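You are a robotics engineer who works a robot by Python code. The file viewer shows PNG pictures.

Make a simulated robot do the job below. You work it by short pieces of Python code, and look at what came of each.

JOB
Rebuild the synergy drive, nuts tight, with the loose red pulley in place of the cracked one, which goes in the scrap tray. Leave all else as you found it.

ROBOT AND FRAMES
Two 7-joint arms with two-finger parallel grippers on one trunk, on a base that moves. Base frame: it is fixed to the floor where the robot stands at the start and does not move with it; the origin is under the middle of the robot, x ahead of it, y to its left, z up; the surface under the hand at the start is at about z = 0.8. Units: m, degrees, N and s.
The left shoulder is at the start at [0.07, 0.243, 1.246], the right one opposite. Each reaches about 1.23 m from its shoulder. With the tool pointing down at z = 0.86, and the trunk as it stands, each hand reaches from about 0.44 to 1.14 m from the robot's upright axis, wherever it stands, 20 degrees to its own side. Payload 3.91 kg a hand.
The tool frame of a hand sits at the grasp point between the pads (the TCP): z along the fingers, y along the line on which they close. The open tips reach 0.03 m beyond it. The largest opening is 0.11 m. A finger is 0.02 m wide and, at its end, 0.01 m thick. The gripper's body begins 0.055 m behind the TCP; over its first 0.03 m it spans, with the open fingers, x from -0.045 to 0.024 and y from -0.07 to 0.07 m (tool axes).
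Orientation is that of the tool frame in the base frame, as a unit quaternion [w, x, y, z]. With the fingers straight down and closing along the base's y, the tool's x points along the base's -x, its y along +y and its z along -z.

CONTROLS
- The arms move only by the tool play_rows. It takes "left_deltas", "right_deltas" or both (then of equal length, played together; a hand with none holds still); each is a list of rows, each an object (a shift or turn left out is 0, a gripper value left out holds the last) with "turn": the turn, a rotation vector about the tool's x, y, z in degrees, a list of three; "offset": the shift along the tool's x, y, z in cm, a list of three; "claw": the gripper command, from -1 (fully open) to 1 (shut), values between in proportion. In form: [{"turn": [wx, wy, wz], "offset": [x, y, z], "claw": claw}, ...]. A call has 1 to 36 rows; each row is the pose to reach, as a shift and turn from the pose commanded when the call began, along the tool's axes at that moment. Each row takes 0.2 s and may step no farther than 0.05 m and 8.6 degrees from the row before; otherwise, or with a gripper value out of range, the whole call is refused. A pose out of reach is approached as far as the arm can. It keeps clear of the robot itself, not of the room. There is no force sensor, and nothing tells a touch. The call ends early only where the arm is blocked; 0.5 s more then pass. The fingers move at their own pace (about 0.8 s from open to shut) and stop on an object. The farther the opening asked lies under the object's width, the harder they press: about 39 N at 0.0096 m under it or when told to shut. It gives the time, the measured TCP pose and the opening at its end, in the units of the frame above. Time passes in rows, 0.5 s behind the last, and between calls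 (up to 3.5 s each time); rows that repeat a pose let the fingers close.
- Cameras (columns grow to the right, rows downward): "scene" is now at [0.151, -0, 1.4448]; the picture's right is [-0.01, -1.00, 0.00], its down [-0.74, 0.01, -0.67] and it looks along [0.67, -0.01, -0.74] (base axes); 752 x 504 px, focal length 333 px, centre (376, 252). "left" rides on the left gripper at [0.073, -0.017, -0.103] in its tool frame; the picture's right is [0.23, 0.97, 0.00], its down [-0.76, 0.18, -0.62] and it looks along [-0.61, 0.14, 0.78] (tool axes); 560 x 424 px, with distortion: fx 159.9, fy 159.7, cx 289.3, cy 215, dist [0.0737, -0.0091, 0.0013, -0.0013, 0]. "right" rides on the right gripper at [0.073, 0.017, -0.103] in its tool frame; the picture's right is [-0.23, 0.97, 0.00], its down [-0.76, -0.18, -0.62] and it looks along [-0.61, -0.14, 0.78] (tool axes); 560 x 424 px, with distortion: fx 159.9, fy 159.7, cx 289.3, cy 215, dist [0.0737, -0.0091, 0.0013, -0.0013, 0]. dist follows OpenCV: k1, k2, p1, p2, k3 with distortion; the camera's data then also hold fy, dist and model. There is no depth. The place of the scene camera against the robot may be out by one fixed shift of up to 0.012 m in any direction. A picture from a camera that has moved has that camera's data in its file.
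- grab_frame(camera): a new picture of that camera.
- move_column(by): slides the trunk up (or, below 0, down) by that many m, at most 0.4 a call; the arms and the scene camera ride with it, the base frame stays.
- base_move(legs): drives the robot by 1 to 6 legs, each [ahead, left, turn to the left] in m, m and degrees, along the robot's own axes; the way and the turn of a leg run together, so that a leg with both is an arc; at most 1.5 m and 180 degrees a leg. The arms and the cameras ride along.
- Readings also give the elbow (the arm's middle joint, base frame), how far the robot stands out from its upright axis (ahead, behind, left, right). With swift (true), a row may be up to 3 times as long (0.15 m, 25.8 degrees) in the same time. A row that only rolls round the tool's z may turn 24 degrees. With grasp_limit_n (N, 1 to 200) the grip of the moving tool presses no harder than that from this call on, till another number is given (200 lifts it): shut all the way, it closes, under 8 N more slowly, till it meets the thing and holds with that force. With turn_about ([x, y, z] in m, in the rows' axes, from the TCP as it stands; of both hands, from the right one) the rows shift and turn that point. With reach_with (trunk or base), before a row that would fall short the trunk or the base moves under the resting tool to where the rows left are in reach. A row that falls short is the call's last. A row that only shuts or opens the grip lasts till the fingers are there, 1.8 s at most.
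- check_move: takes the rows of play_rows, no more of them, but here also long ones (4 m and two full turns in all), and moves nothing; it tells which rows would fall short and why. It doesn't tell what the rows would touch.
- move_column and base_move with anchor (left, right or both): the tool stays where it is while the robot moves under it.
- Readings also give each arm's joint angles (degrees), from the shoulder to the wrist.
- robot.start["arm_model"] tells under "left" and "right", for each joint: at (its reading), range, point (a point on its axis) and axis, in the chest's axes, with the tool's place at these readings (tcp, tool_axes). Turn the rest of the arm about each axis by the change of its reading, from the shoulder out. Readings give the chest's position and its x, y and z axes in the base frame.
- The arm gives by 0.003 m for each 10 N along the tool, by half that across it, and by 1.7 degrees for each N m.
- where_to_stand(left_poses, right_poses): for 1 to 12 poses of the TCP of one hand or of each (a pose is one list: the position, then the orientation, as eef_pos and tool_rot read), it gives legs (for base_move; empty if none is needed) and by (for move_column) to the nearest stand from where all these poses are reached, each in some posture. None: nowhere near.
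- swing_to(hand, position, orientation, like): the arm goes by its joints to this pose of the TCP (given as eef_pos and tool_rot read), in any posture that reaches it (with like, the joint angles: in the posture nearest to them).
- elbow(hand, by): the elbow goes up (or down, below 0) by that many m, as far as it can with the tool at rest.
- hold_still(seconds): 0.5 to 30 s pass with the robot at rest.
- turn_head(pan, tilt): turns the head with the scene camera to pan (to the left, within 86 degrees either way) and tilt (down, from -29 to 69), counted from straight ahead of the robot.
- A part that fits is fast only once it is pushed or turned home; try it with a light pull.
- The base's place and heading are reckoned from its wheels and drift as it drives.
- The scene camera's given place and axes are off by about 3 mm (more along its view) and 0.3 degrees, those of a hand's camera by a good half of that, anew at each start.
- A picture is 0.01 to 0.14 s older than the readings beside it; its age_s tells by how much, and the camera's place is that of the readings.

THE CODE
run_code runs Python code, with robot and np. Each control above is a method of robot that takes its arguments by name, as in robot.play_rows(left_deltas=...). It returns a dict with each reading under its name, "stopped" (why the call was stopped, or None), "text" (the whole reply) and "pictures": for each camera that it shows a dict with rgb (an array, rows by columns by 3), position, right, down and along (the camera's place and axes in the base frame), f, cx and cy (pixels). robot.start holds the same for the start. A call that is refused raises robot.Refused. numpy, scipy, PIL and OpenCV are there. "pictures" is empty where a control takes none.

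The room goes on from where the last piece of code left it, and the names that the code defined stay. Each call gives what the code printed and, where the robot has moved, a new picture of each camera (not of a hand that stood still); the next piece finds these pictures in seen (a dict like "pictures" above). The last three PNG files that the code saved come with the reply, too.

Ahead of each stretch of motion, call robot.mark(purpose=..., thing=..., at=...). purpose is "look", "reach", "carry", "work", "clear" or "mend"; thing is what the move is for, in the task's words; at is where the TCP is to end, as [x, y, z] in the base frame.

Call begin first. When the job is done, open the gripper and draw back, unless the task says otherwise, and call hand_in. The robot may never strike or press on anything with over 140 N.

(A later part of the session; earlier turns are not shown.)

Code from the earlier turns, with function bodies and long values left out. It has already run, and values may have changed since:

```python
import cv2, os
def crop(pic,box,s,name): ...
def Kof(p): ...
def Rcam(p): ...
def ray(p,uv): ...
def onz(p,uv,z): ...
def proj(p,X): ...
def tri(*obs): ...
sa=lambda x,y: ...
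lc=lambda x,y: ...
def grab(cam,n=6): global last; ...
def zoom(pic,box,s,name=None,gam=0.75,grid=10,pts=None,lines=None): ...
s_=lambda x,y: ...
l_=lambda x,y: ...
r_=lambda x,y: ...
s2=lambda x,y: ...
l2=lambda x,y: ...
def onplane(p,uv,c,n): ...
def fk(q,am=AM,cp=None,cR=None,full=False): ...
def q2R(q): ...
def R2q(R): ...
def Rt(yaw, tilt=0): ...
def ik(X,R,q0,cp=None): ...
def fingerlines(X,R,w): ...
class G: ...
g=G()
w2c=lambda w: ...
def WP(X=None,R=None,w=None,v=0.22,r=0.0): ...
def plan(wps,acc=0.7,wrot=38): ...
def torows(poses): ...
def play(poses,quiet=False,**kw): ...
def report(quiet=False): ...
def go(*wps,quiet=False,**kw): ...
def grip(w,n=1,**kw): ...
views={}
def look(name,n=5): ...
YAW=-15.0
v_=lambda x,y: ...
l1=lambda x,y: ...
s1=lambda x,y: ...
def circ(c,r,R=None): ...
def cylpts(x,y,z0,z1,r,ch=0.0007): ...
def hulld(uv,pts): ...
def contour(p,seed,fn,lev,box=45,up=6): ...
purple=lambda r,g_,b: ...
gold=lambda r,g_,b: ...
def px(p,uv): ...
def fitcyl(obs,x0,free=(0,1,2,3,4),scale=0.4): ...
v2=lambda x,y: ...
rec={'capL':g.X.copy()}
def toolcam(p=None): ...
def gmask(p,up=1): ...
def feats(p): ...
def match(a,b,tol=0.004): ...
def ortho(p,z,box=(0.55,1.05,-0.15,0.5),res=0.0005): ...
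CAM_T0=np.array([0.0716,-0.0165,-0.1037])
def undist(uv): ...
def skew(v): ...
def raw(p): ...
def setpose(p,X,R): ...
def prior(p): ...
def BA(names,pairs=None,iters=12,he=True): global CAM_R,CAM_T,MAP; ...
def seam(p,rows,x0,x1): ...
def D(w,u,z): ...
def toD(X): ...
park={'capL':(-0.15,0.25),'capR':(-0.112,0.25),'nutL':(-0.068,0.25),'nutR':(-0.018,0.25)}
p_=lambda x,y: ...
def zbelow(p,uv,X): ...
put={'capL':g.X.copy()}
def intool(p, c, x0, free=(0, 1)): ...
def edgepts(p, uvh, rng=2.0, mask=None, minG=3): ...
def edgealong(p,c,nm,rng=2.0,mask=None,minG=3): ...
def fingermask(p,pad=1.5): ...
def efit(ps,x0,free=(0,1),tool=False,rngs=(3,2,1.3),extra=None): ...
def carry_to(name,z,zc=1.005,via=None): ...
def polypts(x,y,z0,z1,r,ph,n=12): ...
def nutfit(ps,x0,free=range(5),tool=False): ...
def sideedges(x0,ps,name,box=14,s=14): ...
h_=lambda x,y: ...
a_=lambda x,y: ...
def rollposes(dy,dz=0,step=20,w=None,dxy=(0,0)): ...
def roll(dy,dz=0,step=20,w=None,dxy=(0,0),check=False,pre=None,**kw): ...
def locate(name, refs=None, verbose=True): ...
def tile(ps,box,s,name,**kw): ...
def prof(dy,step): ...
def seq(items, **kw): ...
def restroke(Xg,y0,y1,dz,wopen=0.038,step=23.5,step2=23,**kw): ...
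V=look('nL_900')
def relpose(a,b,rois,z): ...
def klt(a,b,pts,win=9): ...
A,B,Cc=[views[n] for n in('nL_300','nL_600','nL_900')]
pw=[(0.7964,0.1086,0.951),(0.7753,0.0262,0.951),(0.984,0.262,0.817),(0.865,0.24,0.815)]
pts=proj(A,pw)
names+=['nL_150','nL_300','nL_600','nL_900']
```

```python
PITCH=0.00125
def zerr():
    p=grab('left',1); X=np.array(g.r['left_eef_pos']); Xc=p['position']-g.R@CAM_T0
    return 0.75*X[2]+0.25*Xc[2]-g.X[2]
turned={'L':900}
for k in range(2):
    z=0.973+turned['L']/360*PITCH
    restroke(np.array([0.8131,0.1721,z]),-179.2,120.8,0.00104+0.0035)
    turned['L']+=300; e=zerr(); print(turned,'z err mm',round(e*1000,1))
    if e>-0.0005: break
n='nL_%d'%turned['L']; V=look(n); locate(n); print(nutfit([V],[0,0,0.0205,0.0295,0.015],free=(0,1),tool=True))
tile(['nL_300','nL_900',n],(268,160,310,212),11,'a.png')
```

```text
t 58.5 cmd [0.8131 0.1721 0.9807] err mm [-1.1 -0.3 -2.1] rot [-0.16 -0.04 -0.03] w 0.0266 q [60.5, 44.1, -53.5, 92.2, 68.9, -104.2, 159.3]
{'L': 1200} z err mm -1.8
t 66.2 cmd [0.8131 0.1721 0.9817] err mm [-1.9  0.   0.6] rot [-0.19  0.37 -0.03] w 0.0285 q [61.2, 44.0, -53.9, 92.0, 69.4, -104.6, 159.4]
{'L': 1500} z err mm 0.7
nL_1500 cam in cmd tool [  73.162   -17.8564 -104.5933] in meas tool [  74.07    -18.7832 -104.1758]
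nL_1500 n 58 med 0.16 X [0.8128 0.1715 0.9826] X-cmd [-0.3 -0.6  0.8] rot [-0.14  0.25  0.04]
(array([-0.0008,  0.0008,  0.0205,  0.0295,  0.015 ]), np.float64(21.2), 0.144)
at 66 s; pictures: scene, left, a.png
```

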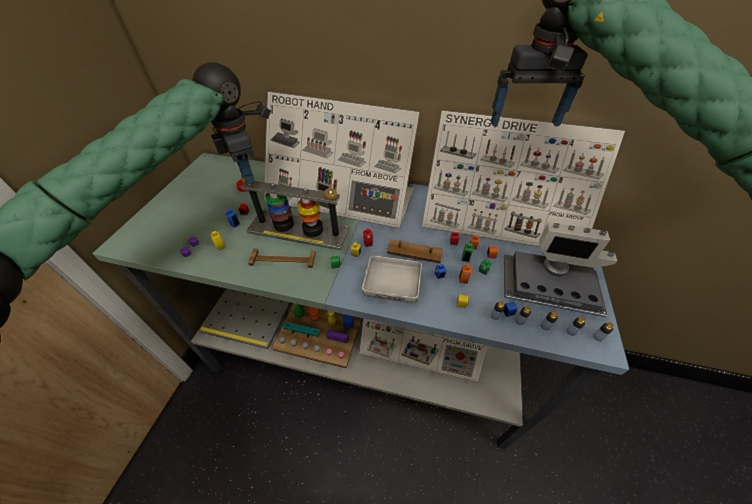

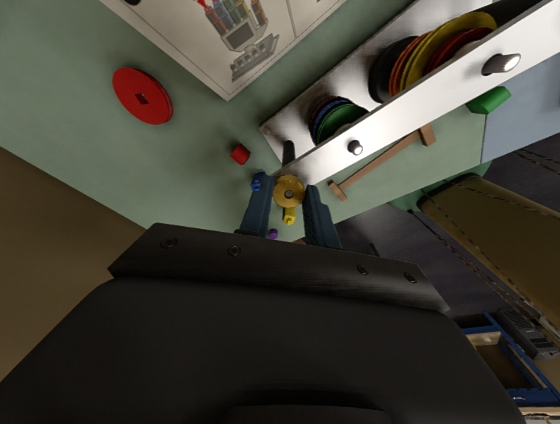

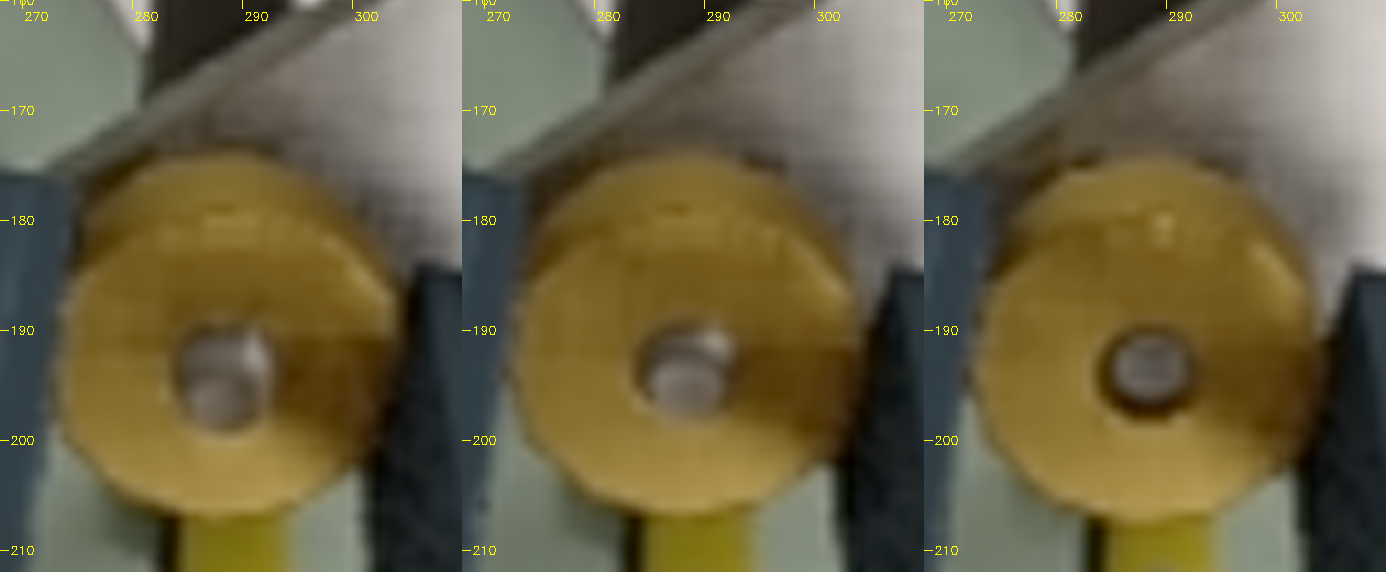

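```python
rec['nutL']=g.X.copy()
tgt=D(*park['nutL'],0.8292)
robot.mark(purpose='carry',thing='left nut',at=list(tgt))
go(WP(g.X+[0,0,0.022],v=0.05))
V=look('nL_up'); locate('nL_up'); print(nutfit([V],[0,0,0.0205,0.0295,0.015],free=(0,1),tool=True))
tile(['nL_up'],(240,140,340,220),10,'a.png')
assert 0.024<g.r['left_gripper_width']<0.031
```

```text
t 67.1 cmd [0.8131 0.1721 1.0037] err mm [-1.9 -0.2  1.6] rot [ 0.01  0.26 -0.23] w 0.0285 q [62.3, 44.0, -53.2, 92.3, 70.1, -106.3, 159.6]
nL_up cam in cmd tool [  73.2512  -16.639  -104.6933] in meas tool [  73.7209  -18.2906 -103.3519]
nL_up n 57 med 0.2 X [0.8123 0.1713 1.0053] X-cmd [-0.8 -0.8  1.6] rot [-0.02  0.22 -0.08]
(array([-0.0009,  0.0009,  0.0205,  0.0295,  0.015 ]), np.float64(21.1), 0.174)
at 67 s; pictures: scene, left, a.png
```

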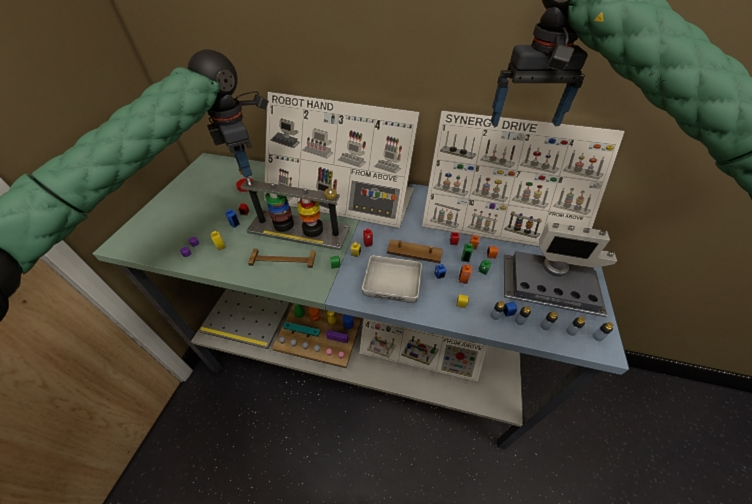

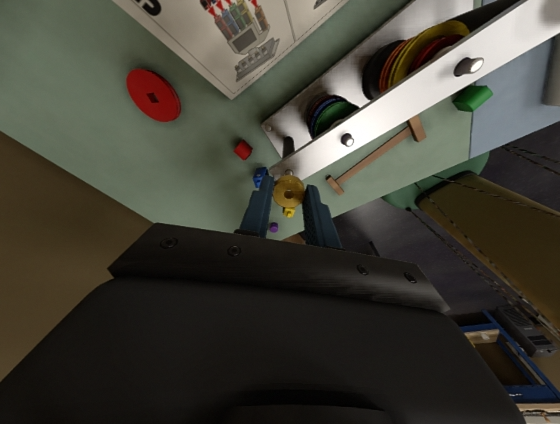

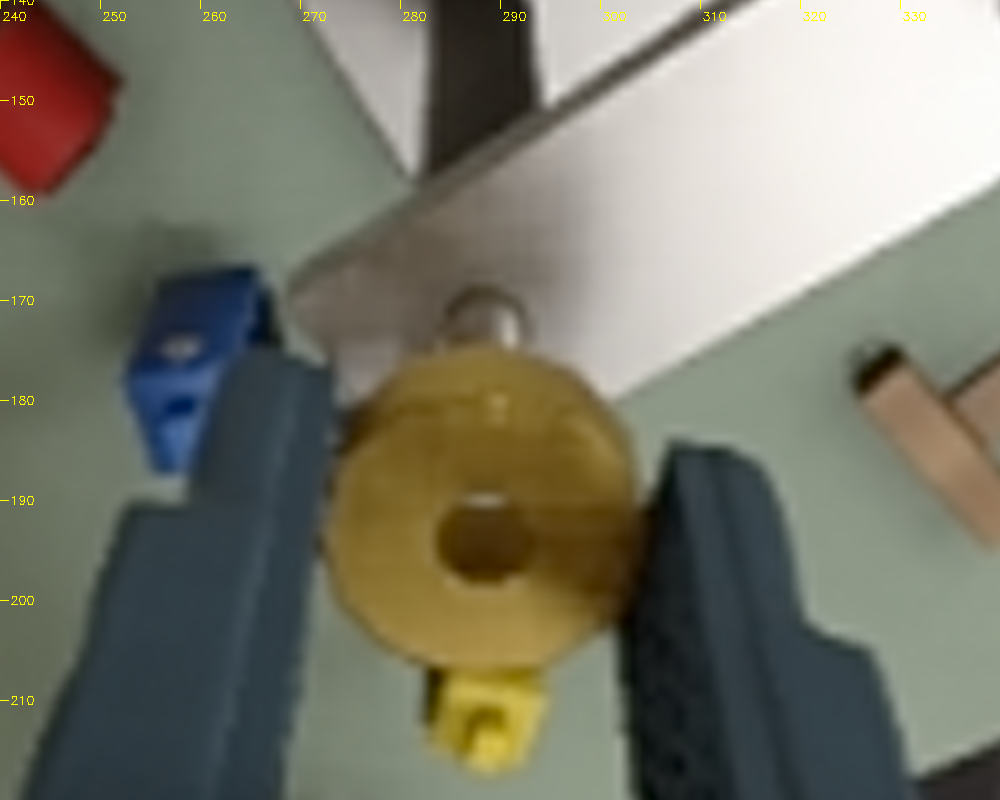

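```python
w,u=park['nutL']
ps=plan([WP(D(-0.04,0.20,1.0),Rt(55),r=0.05),WP(D(w,u,0.88),Rt(YAW),r=0.03),WP(D(w,u,0.848),v=0.1),WP(D(w,u,0.8292),v=0.035)],wrot=41)
play(ps); g.yaw=YAW
V=look('nL_down'); print(nutfit([V],[0,0,0.0205,0.0295,0.015],free=(0,1),tool=True))
robot.mark(purpose='clear',thing='left nut',at=list(g.X))
put['nutL']=g.X.copy(); grip(0.044)
V=look('nutL_put'); print(nutfit([V],[0,0,0.0205,0.0295,0.015],free=(0,1),tool=True))
tile(['nL_down','nutL_put'],(245,150,335,220),7.5,'a.png')
```

```text
t 71.9 cmd [0.7804 0.325  0.8292] err mm [-1.7  1.   5.7] rot [0.  0.  0.3] w 0.0285 q [56.1, 56.1, -64.0, 87.4, 71.7, -85.8, 12.9]
nL_down cam in cmd tool [  74.9202  -17.5304 -110.2   ] in meas tool [  73.1177  -17.6378 -104.5   ]
(array([-0.0011,  0.0008,  0.0205,  0.0295,  0.015 ]), np.float64(22.8), 0.105)
t 73.3 cmd [0.7804 0.325  0.8292] err mm [-0.9 -0.9  1.5] rot [ 0.01  0.11 -0.29] w 0.0445 q [55.8, 56.0, -64.1, 87.4, 71.6, -85.6, 12.5]
nutL_put cam in cmd tool [  73.6645  -17.1939 -105.1   ] in meas tool [  73.1584  -16.4438 -103.4508]
(array([-0.0031,  0.003 ,  0.0205,  0.0295,  0.015 ]), np.float64(25.5), 0.558)
at 73 s; pictures: scene, left, a.png
```

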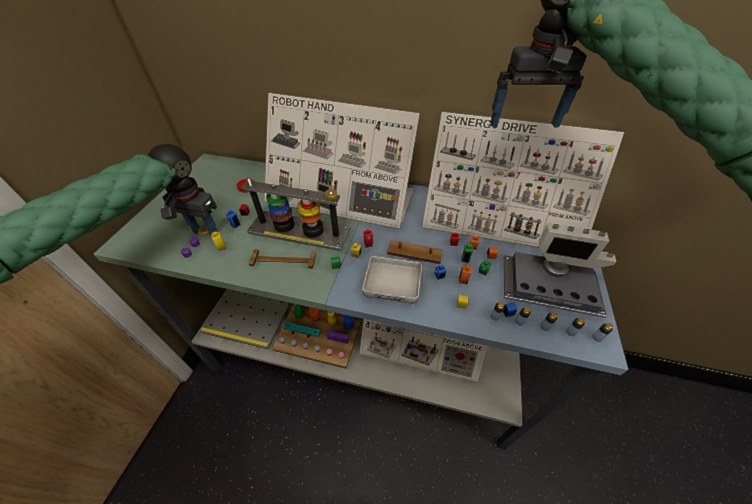

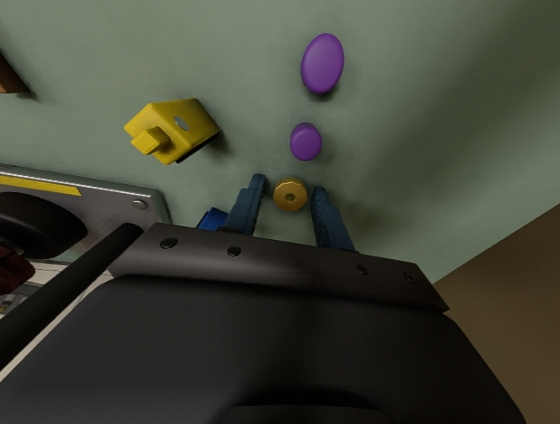

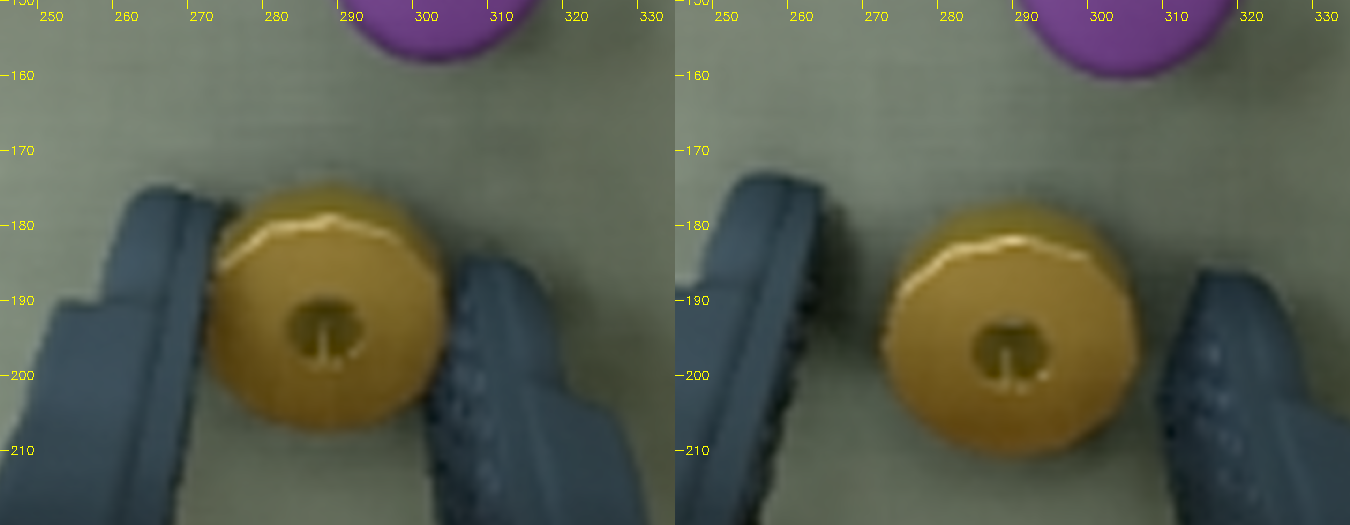

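```python
tgt=np.array([0.7608,-0.0380,0.973])
robot.mark(purpose='reach',thing='right nut',at=list(tgt))
ps=plan([WP(g.X+[0,0,0.04],v=0.15),WP(D(-0.06,0.22,0.99),Rt(-65),r=0.06),WP(D(-0.03,0.06,1.015),Rt(-135),r=0.03),WP(tgt+[0,0,0.03],Rt(-203),r=0.015),WP(tgt,Rt(-209.2),v=0.06)],wrot=41)
rows=torows(ps)
# unwrap the turn past 180 degrees
def unwrap(rows):
    prev=np.zeros(3)
    for r in rows:
        v=np.array(r['turn']); n=np.linalg.norm(v)
        if n>1e-6:
            alt=v/n*(n-360)
            if np.linalg.norm(alt-prev)<np.linalg.norm(v-prev): v=alt
        r['turn']=[float(a) for a in v]; prev=v
    return rows
_torows=torows
def torows(poses): return unwrap(_torows(poses))
print(len(ps),robot.check_move(left_deltas=torows(ps))['text'])
play(ps); g.yaw=-209.2
V=look('nR_at'); locate('nR_at'); print(nutfit([V],[0,0,0.0205,0.0295,0.015],free=(0,1),tool=True)); print(g.r['left_elbow'])
zoom(V,(220,130,360,240),8,'a.png')
```

```text
28 every row is in reach
t 79.9 cmd [ 0.7608 -0.038   0.973 ] err mm [-0.1  0.5  0.5] rot [ 0.25  0.05 -0.09] w 0.0445 q [74.2, 35.7, -76.5, 99.0, 77.3, -95.8, -148.1]
nR_at cam in cmd tool [  72.2713  -16.2194 -105.    ] in meas tool [  72.2683  -16.3034 -104.6591]
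nR_at n 13 med 1.4 X [ 0.761  -0.038   0.9737] X-cmd [ 0.2 -0.   0.7] rot [ 0.21  0.04 -0.04]
(array([-0.0023,  0.0007,  0.0205,  0.0295,  0.015 ]), np.float64(15.0), 0.191)
[0.4767, 0.379, 1.1284]
at 80 s; pictures: scene, left, a.png
```

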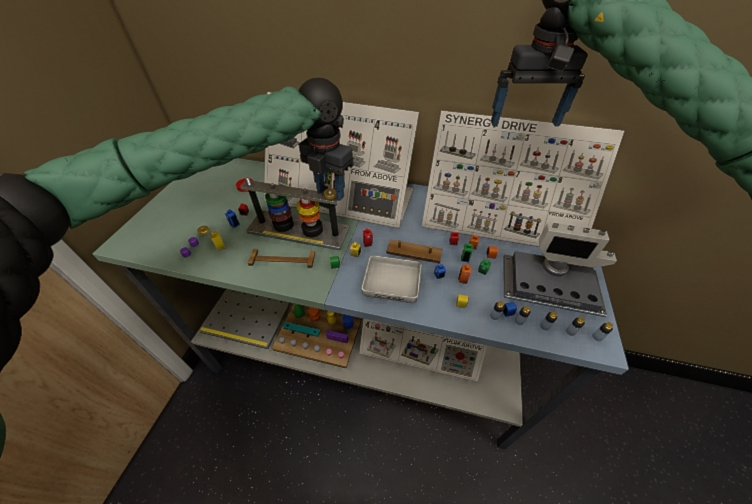

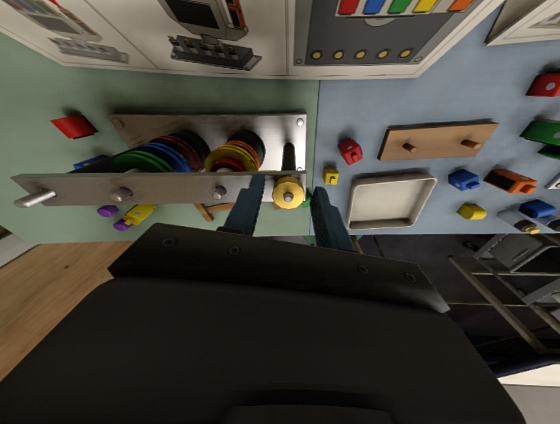

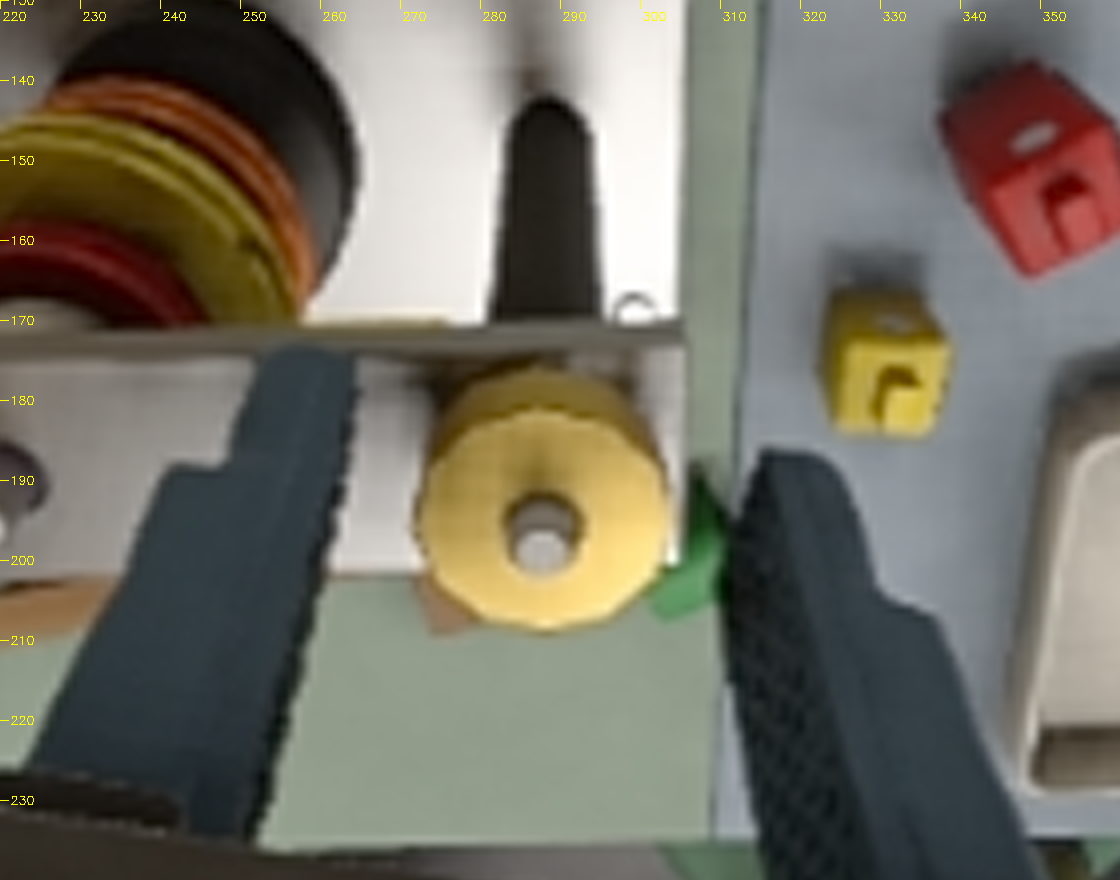

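```python
robot.mark(purpose='work',thing='right nut',at=list(g.X+[0,0,0.008]))
XR=g.X+g.R@[-0.001,0,0]; print(XR)
y0,y1=-209.2,90.8
it=[(XR,y0,0.036),(XR,y0,0.0)]+[(XR+np.array([0,0,0.0015])*a,y0+300*a,0.0) for a in np.r_[0.015,0.045,0.09+0.91*prof(273,23)*1.0][:]]
seq(it)
V=look('nR_300'); locate('nR_300'); print(nutfit([V],[0,0,0.0205,0.0295,0.015],free=(0,1),tool=True)); print(g.r['left_elbow'])
tile(['nR_at','nR_300'],(262,160,316,215),12,'a.png')
```

```text
[ 0.7599 -0.0375  0.973 ]
Traceback (most recent call last):
  File "code38", line 6, in <module>
    seq(it)
    ~~~^^^^
  File "code31", line 8, in seq
    r=robot.play_rows(left_deltas=rows,**kw); g.r=r
Refused: row 5 steps farther than a row can; nothing moved
at 80 s; pictures: scene
```

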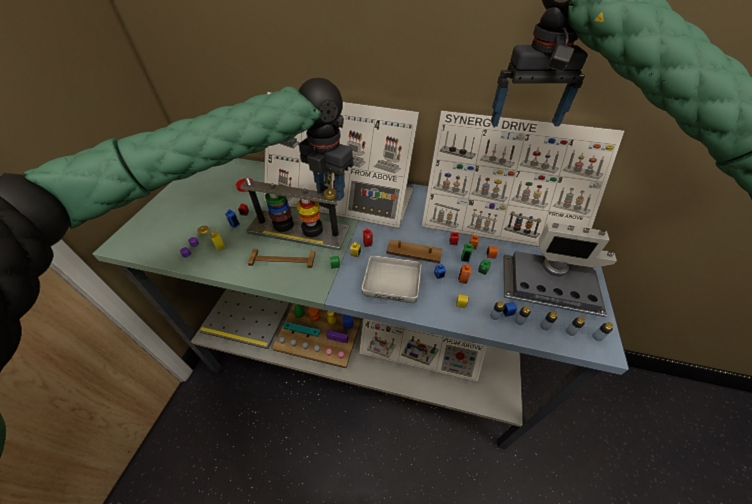

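```python
it=[(XR,y0,0.036),(XR,y0,0.0)]+[(XR+np.array([0,0,0.0015])*a,y0+300*a,0.0) for a in prof(300,20)]
seq(it)
V=look('nR_300'); locate('nR_300'); print(nutfit([V],[0,0,0.0205,0.0295,0.015],free=(0,1),tool=True)); print(g.r['left_elbow'])
tile(['nR_at','nR_300'],(262,160,316,215),12,'a.png')
```

```text
t 84.1 cmd [ 0.7599 -0.0375  0.9745] err mm [-0.2  0.2  1.1] rot [-0.16 -0.    0.01] w 0.0269 q [66.7, 33.9, -66.1, 99.3, 71.8, -102.3, 150.1]
nR_300 cam in cmd tool [  71.8151  -15.7718 -105.    ] in meas tool [  72.3269  -15.9807 -103.6961]
nR_300 n 18 med 0.56 X [ 0.7595 -0.039   0.9751] X-cmd [-0.5 -1.5  0.6] rot [-0.14 -0.01 -0.03]
(array([-0.0009,  0.0007,  0.0205,  0.0295,  0.015 ]), np.float64(7.3), 0.093)
[0.4666, 0.3655, 1.0748]
at 84 s; pictures: scene, left, a.png
```

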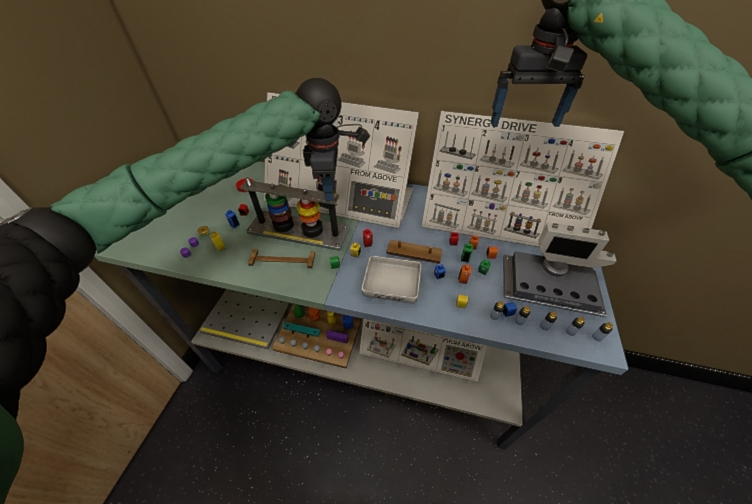

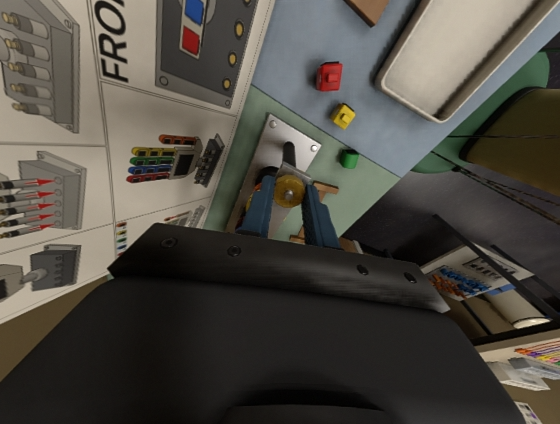

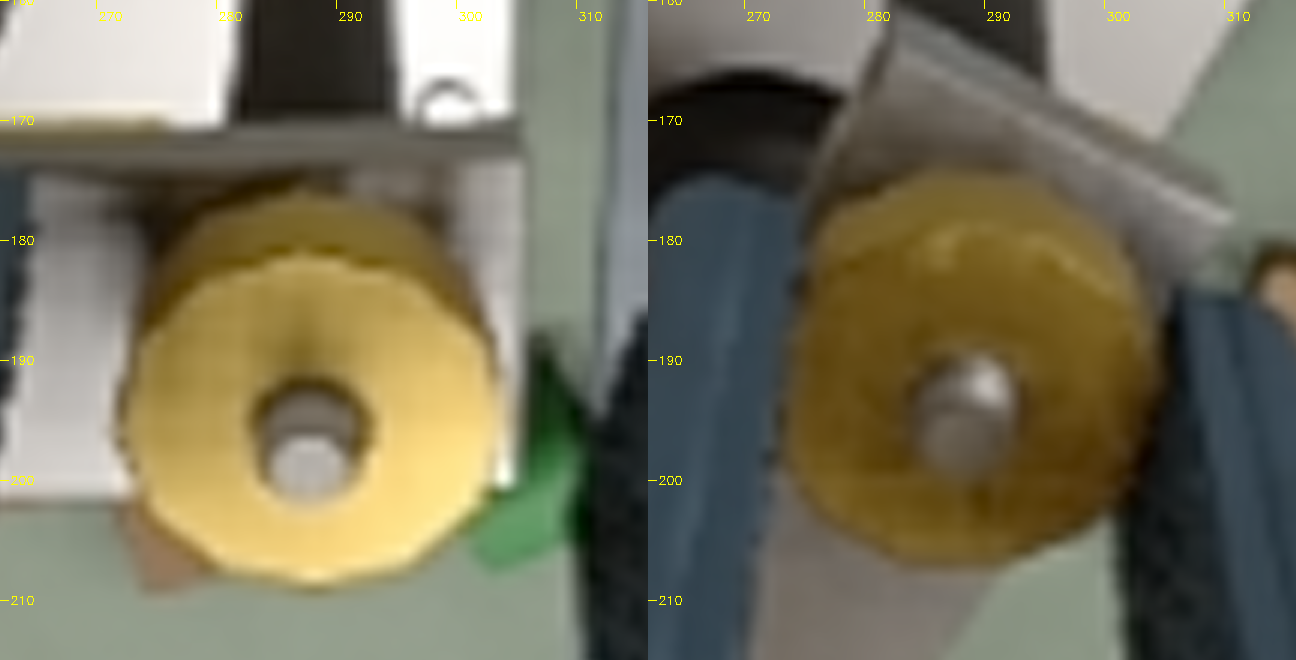

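```python
turned['R']=300
XR=np.array([0.7600,-0.0372,0])
for k in range(2):
    z=0.973+turned['R']/360*PITCH
    restroke(XR+[0,0,z],y0,y1,0.00104+0.0005)
    turned['R']+=300
n='nR_%d'%turned['R']; V=look(n); locate(n); print(nutfit([V],[0,0,0.0205,0.0295,0.015],free=(0,1),tool=True))
tile(['nR_300',n,'nL_900'],(268,160,310,212),11,'a.png')
```

```text
t 91.8 cmd [ 0.76   -0.0372  0.9756] err mm [-1.2  0.   0.7] rot [ 0.24 -0.08  0.01] w 0.0287 q [67.2, 33.9, -66.6, 99.3, 72.0, -102.3, 150.1]
t 99.3 cmd [ 0.76   -0.0372  0.9766] err mm [-1.   0.2  0.8] rot [-0.    0.16  0.25] w 0.0283 q [66.9, 33.8, -66.1, 99.2, 72.1, -102.6, 150.2]
nR_900 cam in cmd tool [  73.6484  -17.2734 -104.0767] in meas tool [  73.9395  -17.6524 -103.3522]
nR_900 n 19 med 0.94 X [ 0.7593 -0.0393  0.9768] X-cmd [-0.7 -2.1  0.1] rot [-0.03  0.2   0.15]
(array([-0.0009,  0.0007,  0.0205,  0.0295,  0.015 ]), np.float64(9.4), 0.154)
at 99 s; pictures: scene, a.png
```

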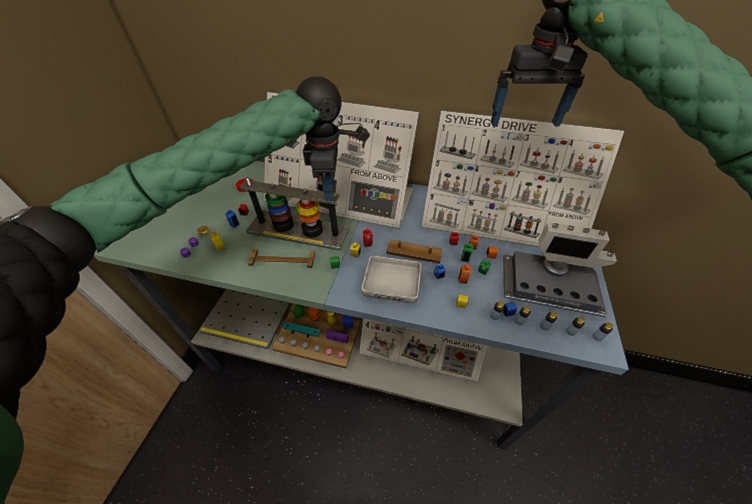

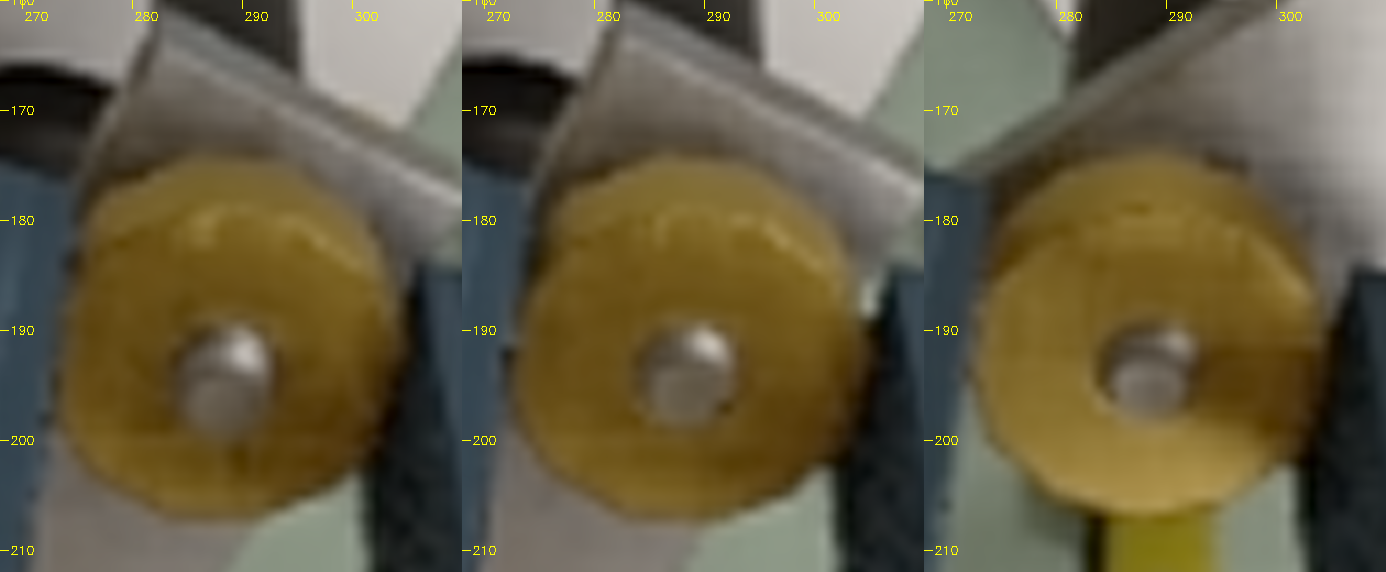

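```python
for k in range(2):
    z=0.973+turned['R']/360*PITCH
    restroke(XR+[0,0,z],y0,y1,0.00104+(0.0035 if k else 0.0005))
    turned['R']+=300
e=zerr(); print(e)
n='nR_%d'%turned['R']; V=look(n); print(nutfit([V],[0,0,0.0205,0.0295,0.015],free=(0,1),tool=True))
tile(['nR_900',n,'nL_1500'],(268,160,310,212),11,'a.png')
```

```text
t 106.8 cmd [ 0.76   -0.0372  0.9777] err mm [ 0.  -0.8 -0.2] rot [0.24 0.08 0.17] w 0.0269 q [67.8, 34.1, -67.2, 99.3, 72.6, -101.9, 150.4]
t 114.5 cmd [ 0.76   -0.0372  0.9817] err mm [-1.1 -1.4  1.8] rot [0.16 0.16 0.17] w 0.0285 q [68.4, 34.1, -67.6, 99.2, 73.2, -102.0, 150.7]
0.001343333333333363
nR_1500 cam in cmd tool [  73.9372  -16.4693 -103.6933] in meas tool [  72.3142  -17.0841 -102.155 ]
(array([-0.0005,  0.0008,  0.0205,  0.0295,  0.015 ]), np.float64(7.7), 0.205)
at 114 s; pictures: scene, left, a.png
```

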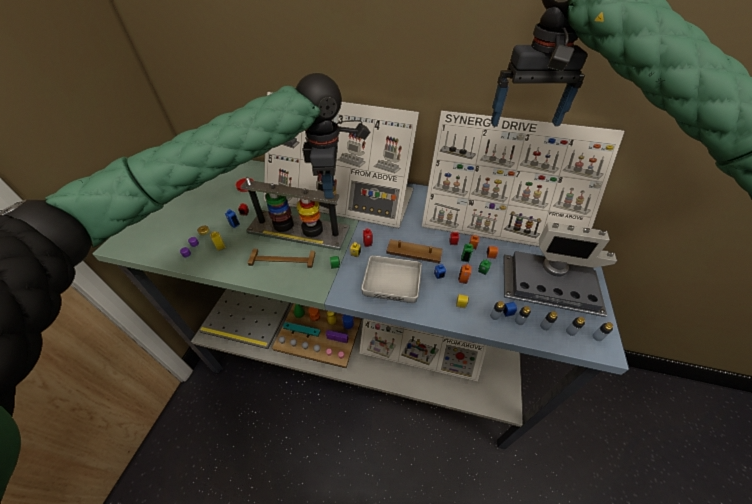

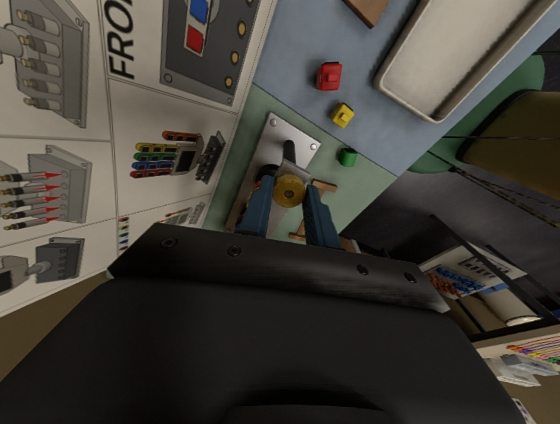

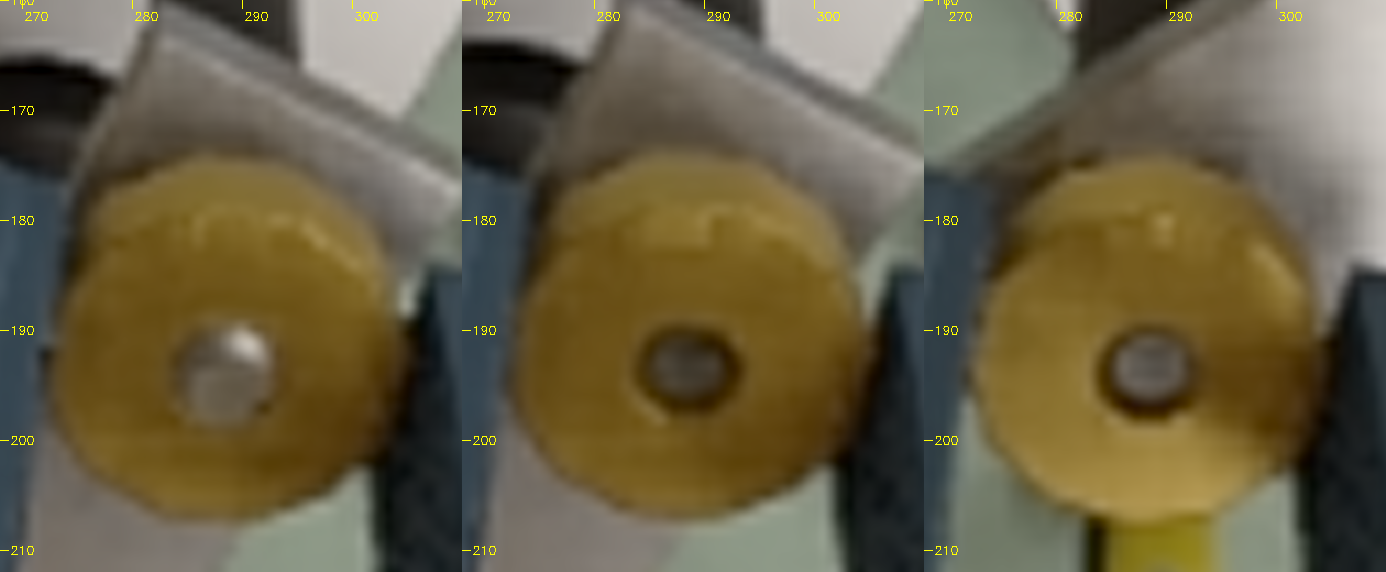

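```python
rec['nutR']=g.X.copy()
park['nutR']=(-0.022,0.255); w,u=park['nutR']
robot.mark(purpose='carry',thing='right nut',at=list(D(w,u,0.8328)))
go(WP(g.X+[0,0,0.022],v=0.06))
V=look('nR_up'); print(nutfit([V],[0,0,0.0205,0.0295,0.015],free=(0,1),tool=True))
assert 0.024<g.r['left_gripper_width']<0.031
ps=plan([WP(D(-0.03,0.20,1.012),Rt(15),r=0.07),WP(D(w,u,0.89),Rt(YAW),r=0.03),WP(D(w,u,0.848),v=0.12),WP(D(w,u,0.8328),v=0.04)],wrot=41)
play(ps); g.yaw=YAW
V=look('nR_down'); print(nutfit([V],[0,0,0.0205,0.0295,0.015],free=(0,1),tool=True))
robot.mark(purpose='clear',thing='right nut',at=list(g.X))
put['nutR']=g.X.copy(); grip(0.044)
V=look('nutR_put'); print(nutfit([V],[0,0,0.0205,0.0295,0.015],free=(0,1),tool=True))
tile(['nR_up','nR_down','nutR_put'],(255,150,325,220),6.5,'a.png')
```

```text
t 115.5 cmd [ 0.76   -0.0372  1.0037] err mm [-0.5 -0.3  1.5] rot [0.16 0.16 0.17] w 0.0285 q [69.5, 34.0, -66.6, 99.5, 74.3, -103.5, 150.9]
nR_up cam in cmd tool [  71.4472  -17.2041 -105.0933] in meas tool [  70.9113  -17.2031 -103.8514]
(array([-0.0006,  0.0009,  0.0205,  0.0295,  0.015 ]), np.float64(5.9), 0.147)
t 119.3 cmd [0.8262 0.3186 0.8328] err mm [-1.1  0.9  1.5] rot [0.14 0.21 0.07] w 0.0285 q [64.0, 52.8, -72.8, 80.4, 75.1, -83.4, 11.2]
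nR_down cam in cmd tool [  72.7423  -16.0803 -105.3   ] in meas tool [  71.8811  -16.4168 -103.5214]
(array([-0.0006,  0.0008,  0.0205,  0.0295,  0.015 ]), np.float64(6.5), 0.089)
t 120.5 cmd [0.8262 0.3186 0.8328] err mm [-1.7 -0.2  0.5] rot [0.03 0.23 0.07] w 0.0435 q [64.0, 52.8, -72.7, 80.4, 75.1, -83.4, 11.1]
nutR_put cam in cmd tool [  73.1925  -16.7186 -104.9   ] in meas tool [  72.0111  -16.0428 -104.107 ]
(array([-0.0011,  0.0013,  0.0205,  0.0295,  0.015 ]), np.float64(8.3), 0.164)
at 121 s; pictures: scene, left, a.png
```

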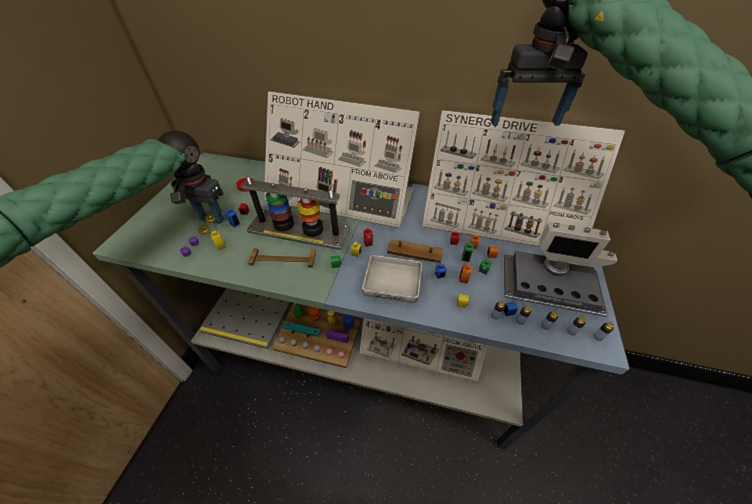

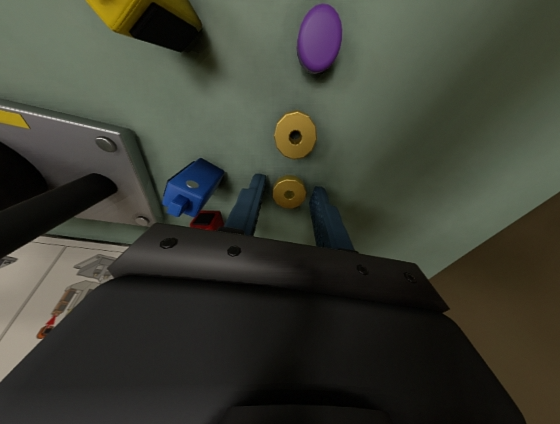

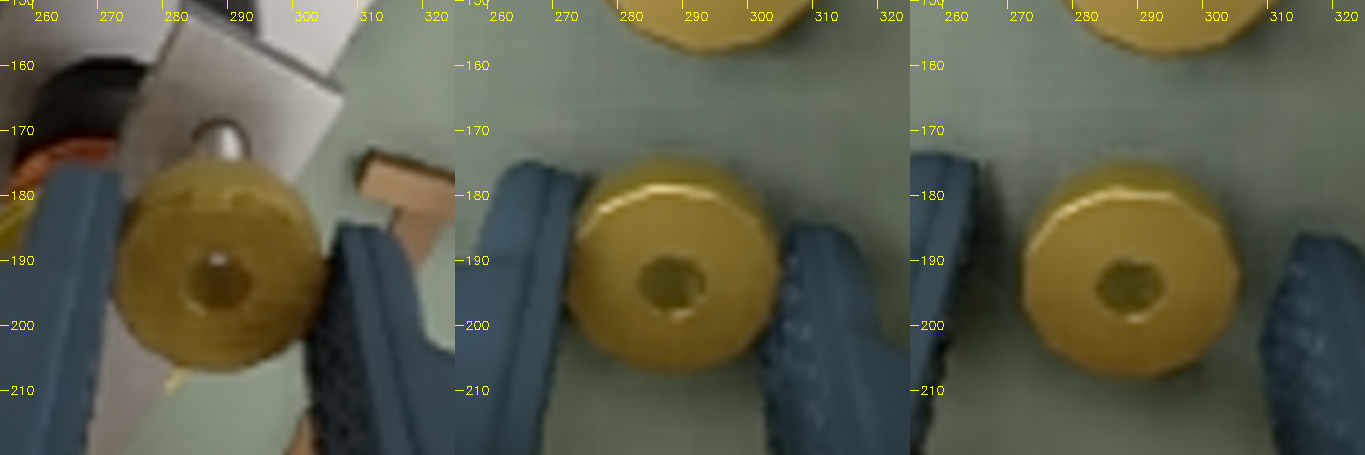

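```python
YP=-104.05
tgt=np.array([0.7862,0.0670,0])+[0.0012,0.0003,0]
robot.mark(purpose='reach',thing='top plate',at=list(tgt+[0,0,0.959]))
ps=plan([WP(g.X+[0,0,0.04],v=0.15),WP(D(-0.02,0.21,1.005),Rt(-60),r=0.06),WP(tgt+[0,0,1.018],Rt(YP+4),0.052,r=0.02),WP(tgt+[0,0,0.99],Rt(YP),v=0.1)],wrot=41)
play(ps); g.yaw=YP
V=look('pl_hover'); names+=['nR_at','pl_hover']; BA(names)
zoom(V,(170,0,410,260),4.5,'a.png',grid=20)
```

```text
t 123.9 cmd [0.7874 0.0673 0.99  ] err mm [-0.2 -1.4  2.1] rot [-0.02 -0.16 -0.17] w 0.0513 q [75.1, 43.0, -75.3, 96.9, 79.2, -95.1, -52.2]
pl_hover cam in cmd tool [  72.2715  -17.2616 -103.9   ] in meas tool [  73.6619  -17.34   -101.8233]
pts 1799 med px 0.109 CAM_T [  72.3922  -14.8977 -103.6541] dR [ 0.13  0.02 -0.03] sd [0.27 0.26 1.99 0.04 0.05 0.08]
  L1 X-cmd [ 0.2 -0.7  0.6] X-meas [-0.2 -0.5  0.1] rot-cmd [0.12 0.14 0.06] n 278
  v1 X-cmd [-0.9  0.2  1.6] X-meas [ 0.4 -0.1 -0.2] rot-cmd [0.38 0.22 0.36] n 446
  v2 X-cmd [-2.2 -0.5  1. ] X-meas [ 0.9 -0.3 -1. ] rot-cmd [ 0.06 -0.07 -0.07] n 554
  v3 X-cmd [-1.6 -1.   1.8] X-meas [-0.5  0.1  0.5] rot-cmd [ 0.12  0.06 -0.1 ] n 604
  capL_up X-cmd [-1.1 -0.5  0.4] X-meas [-0.4  0.4 -0.2] rot-cmd [ 0.11  0.08 -0.1 ] n 589
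  p1 X-cmd [-2.7 -0.   2.8] X-meas [ 0.  -0.1 -0.3] rot-cmd [ 0.01  0.04 -0.02] n 111
  p1_down X-cmd [-1.5 -0.8  2.6] X-meas [ 0.2  0.1 -0. ] rot-cmd [ 0.08  0.18 -0.1 ] n 108
  capL_put X-cmd [-1.6 -0.9  2.7] X-meas [ 0.1  0.2 -0.1] rot-cmd [ 0.05  0.19 -0.09] n 70
  capR_at X-cmd [-1.2  0.1  1.6] X-meas [-0.2  0.8  0.6] rot-cmd [ 0.11  0.19 -0.1 ] n 544
  capR_up X-cmd [-1.7 -0.   1.1] X-meas [-0.4  0.5 -0.6] rot-cmd [ 0.18  0.25 -0.11] n 586
  nL_hover X-cmd [-0.8 -0.5  1.3] X-meas [-0.5  0.3 -0.4] rot-cmd [ 0.18  0.31 -0.13] n 217
  nL_150 X-cmd [-1.6 -0.1  1.1] X-meas [-0.   0.7  0.6] rot-cmd [ 0.11 -0.03  0.3 ] n 317
  nL_300 X-cmd [-1.  -0.4 -0.7] X-meas [0.6 1.1 0.6] rot-cmd [-0.01 -0.01  0.23] n 114
  nL_600 X-cmd [-1.2 -1.  -2.2] X-meas [-0.1 -1.  -0.5] rot-cmd [-0.26  0.02  0.02] n 115
  nL_900 X-cmd [-0.9 -0.8 -1.9] X-meas [ 0.8 -0.1  0.9] rot-cmd [0.11 0.11 0.18] n 123
  nR_at X-cmd [ 0.4 -0.3  0.8] X-meas [ 0.5 -0.8  0.3] rot-cmd [0.19 0.02 0.04] n 72
  pl_hover X-cmd [-1.  -0.8  1.3] X-meas [-0.8  0.6 -0.8] rot-cmd [-0.03 -0.07 -0.06] n 124
at 124 s; pictures: scene, left, a.png
```

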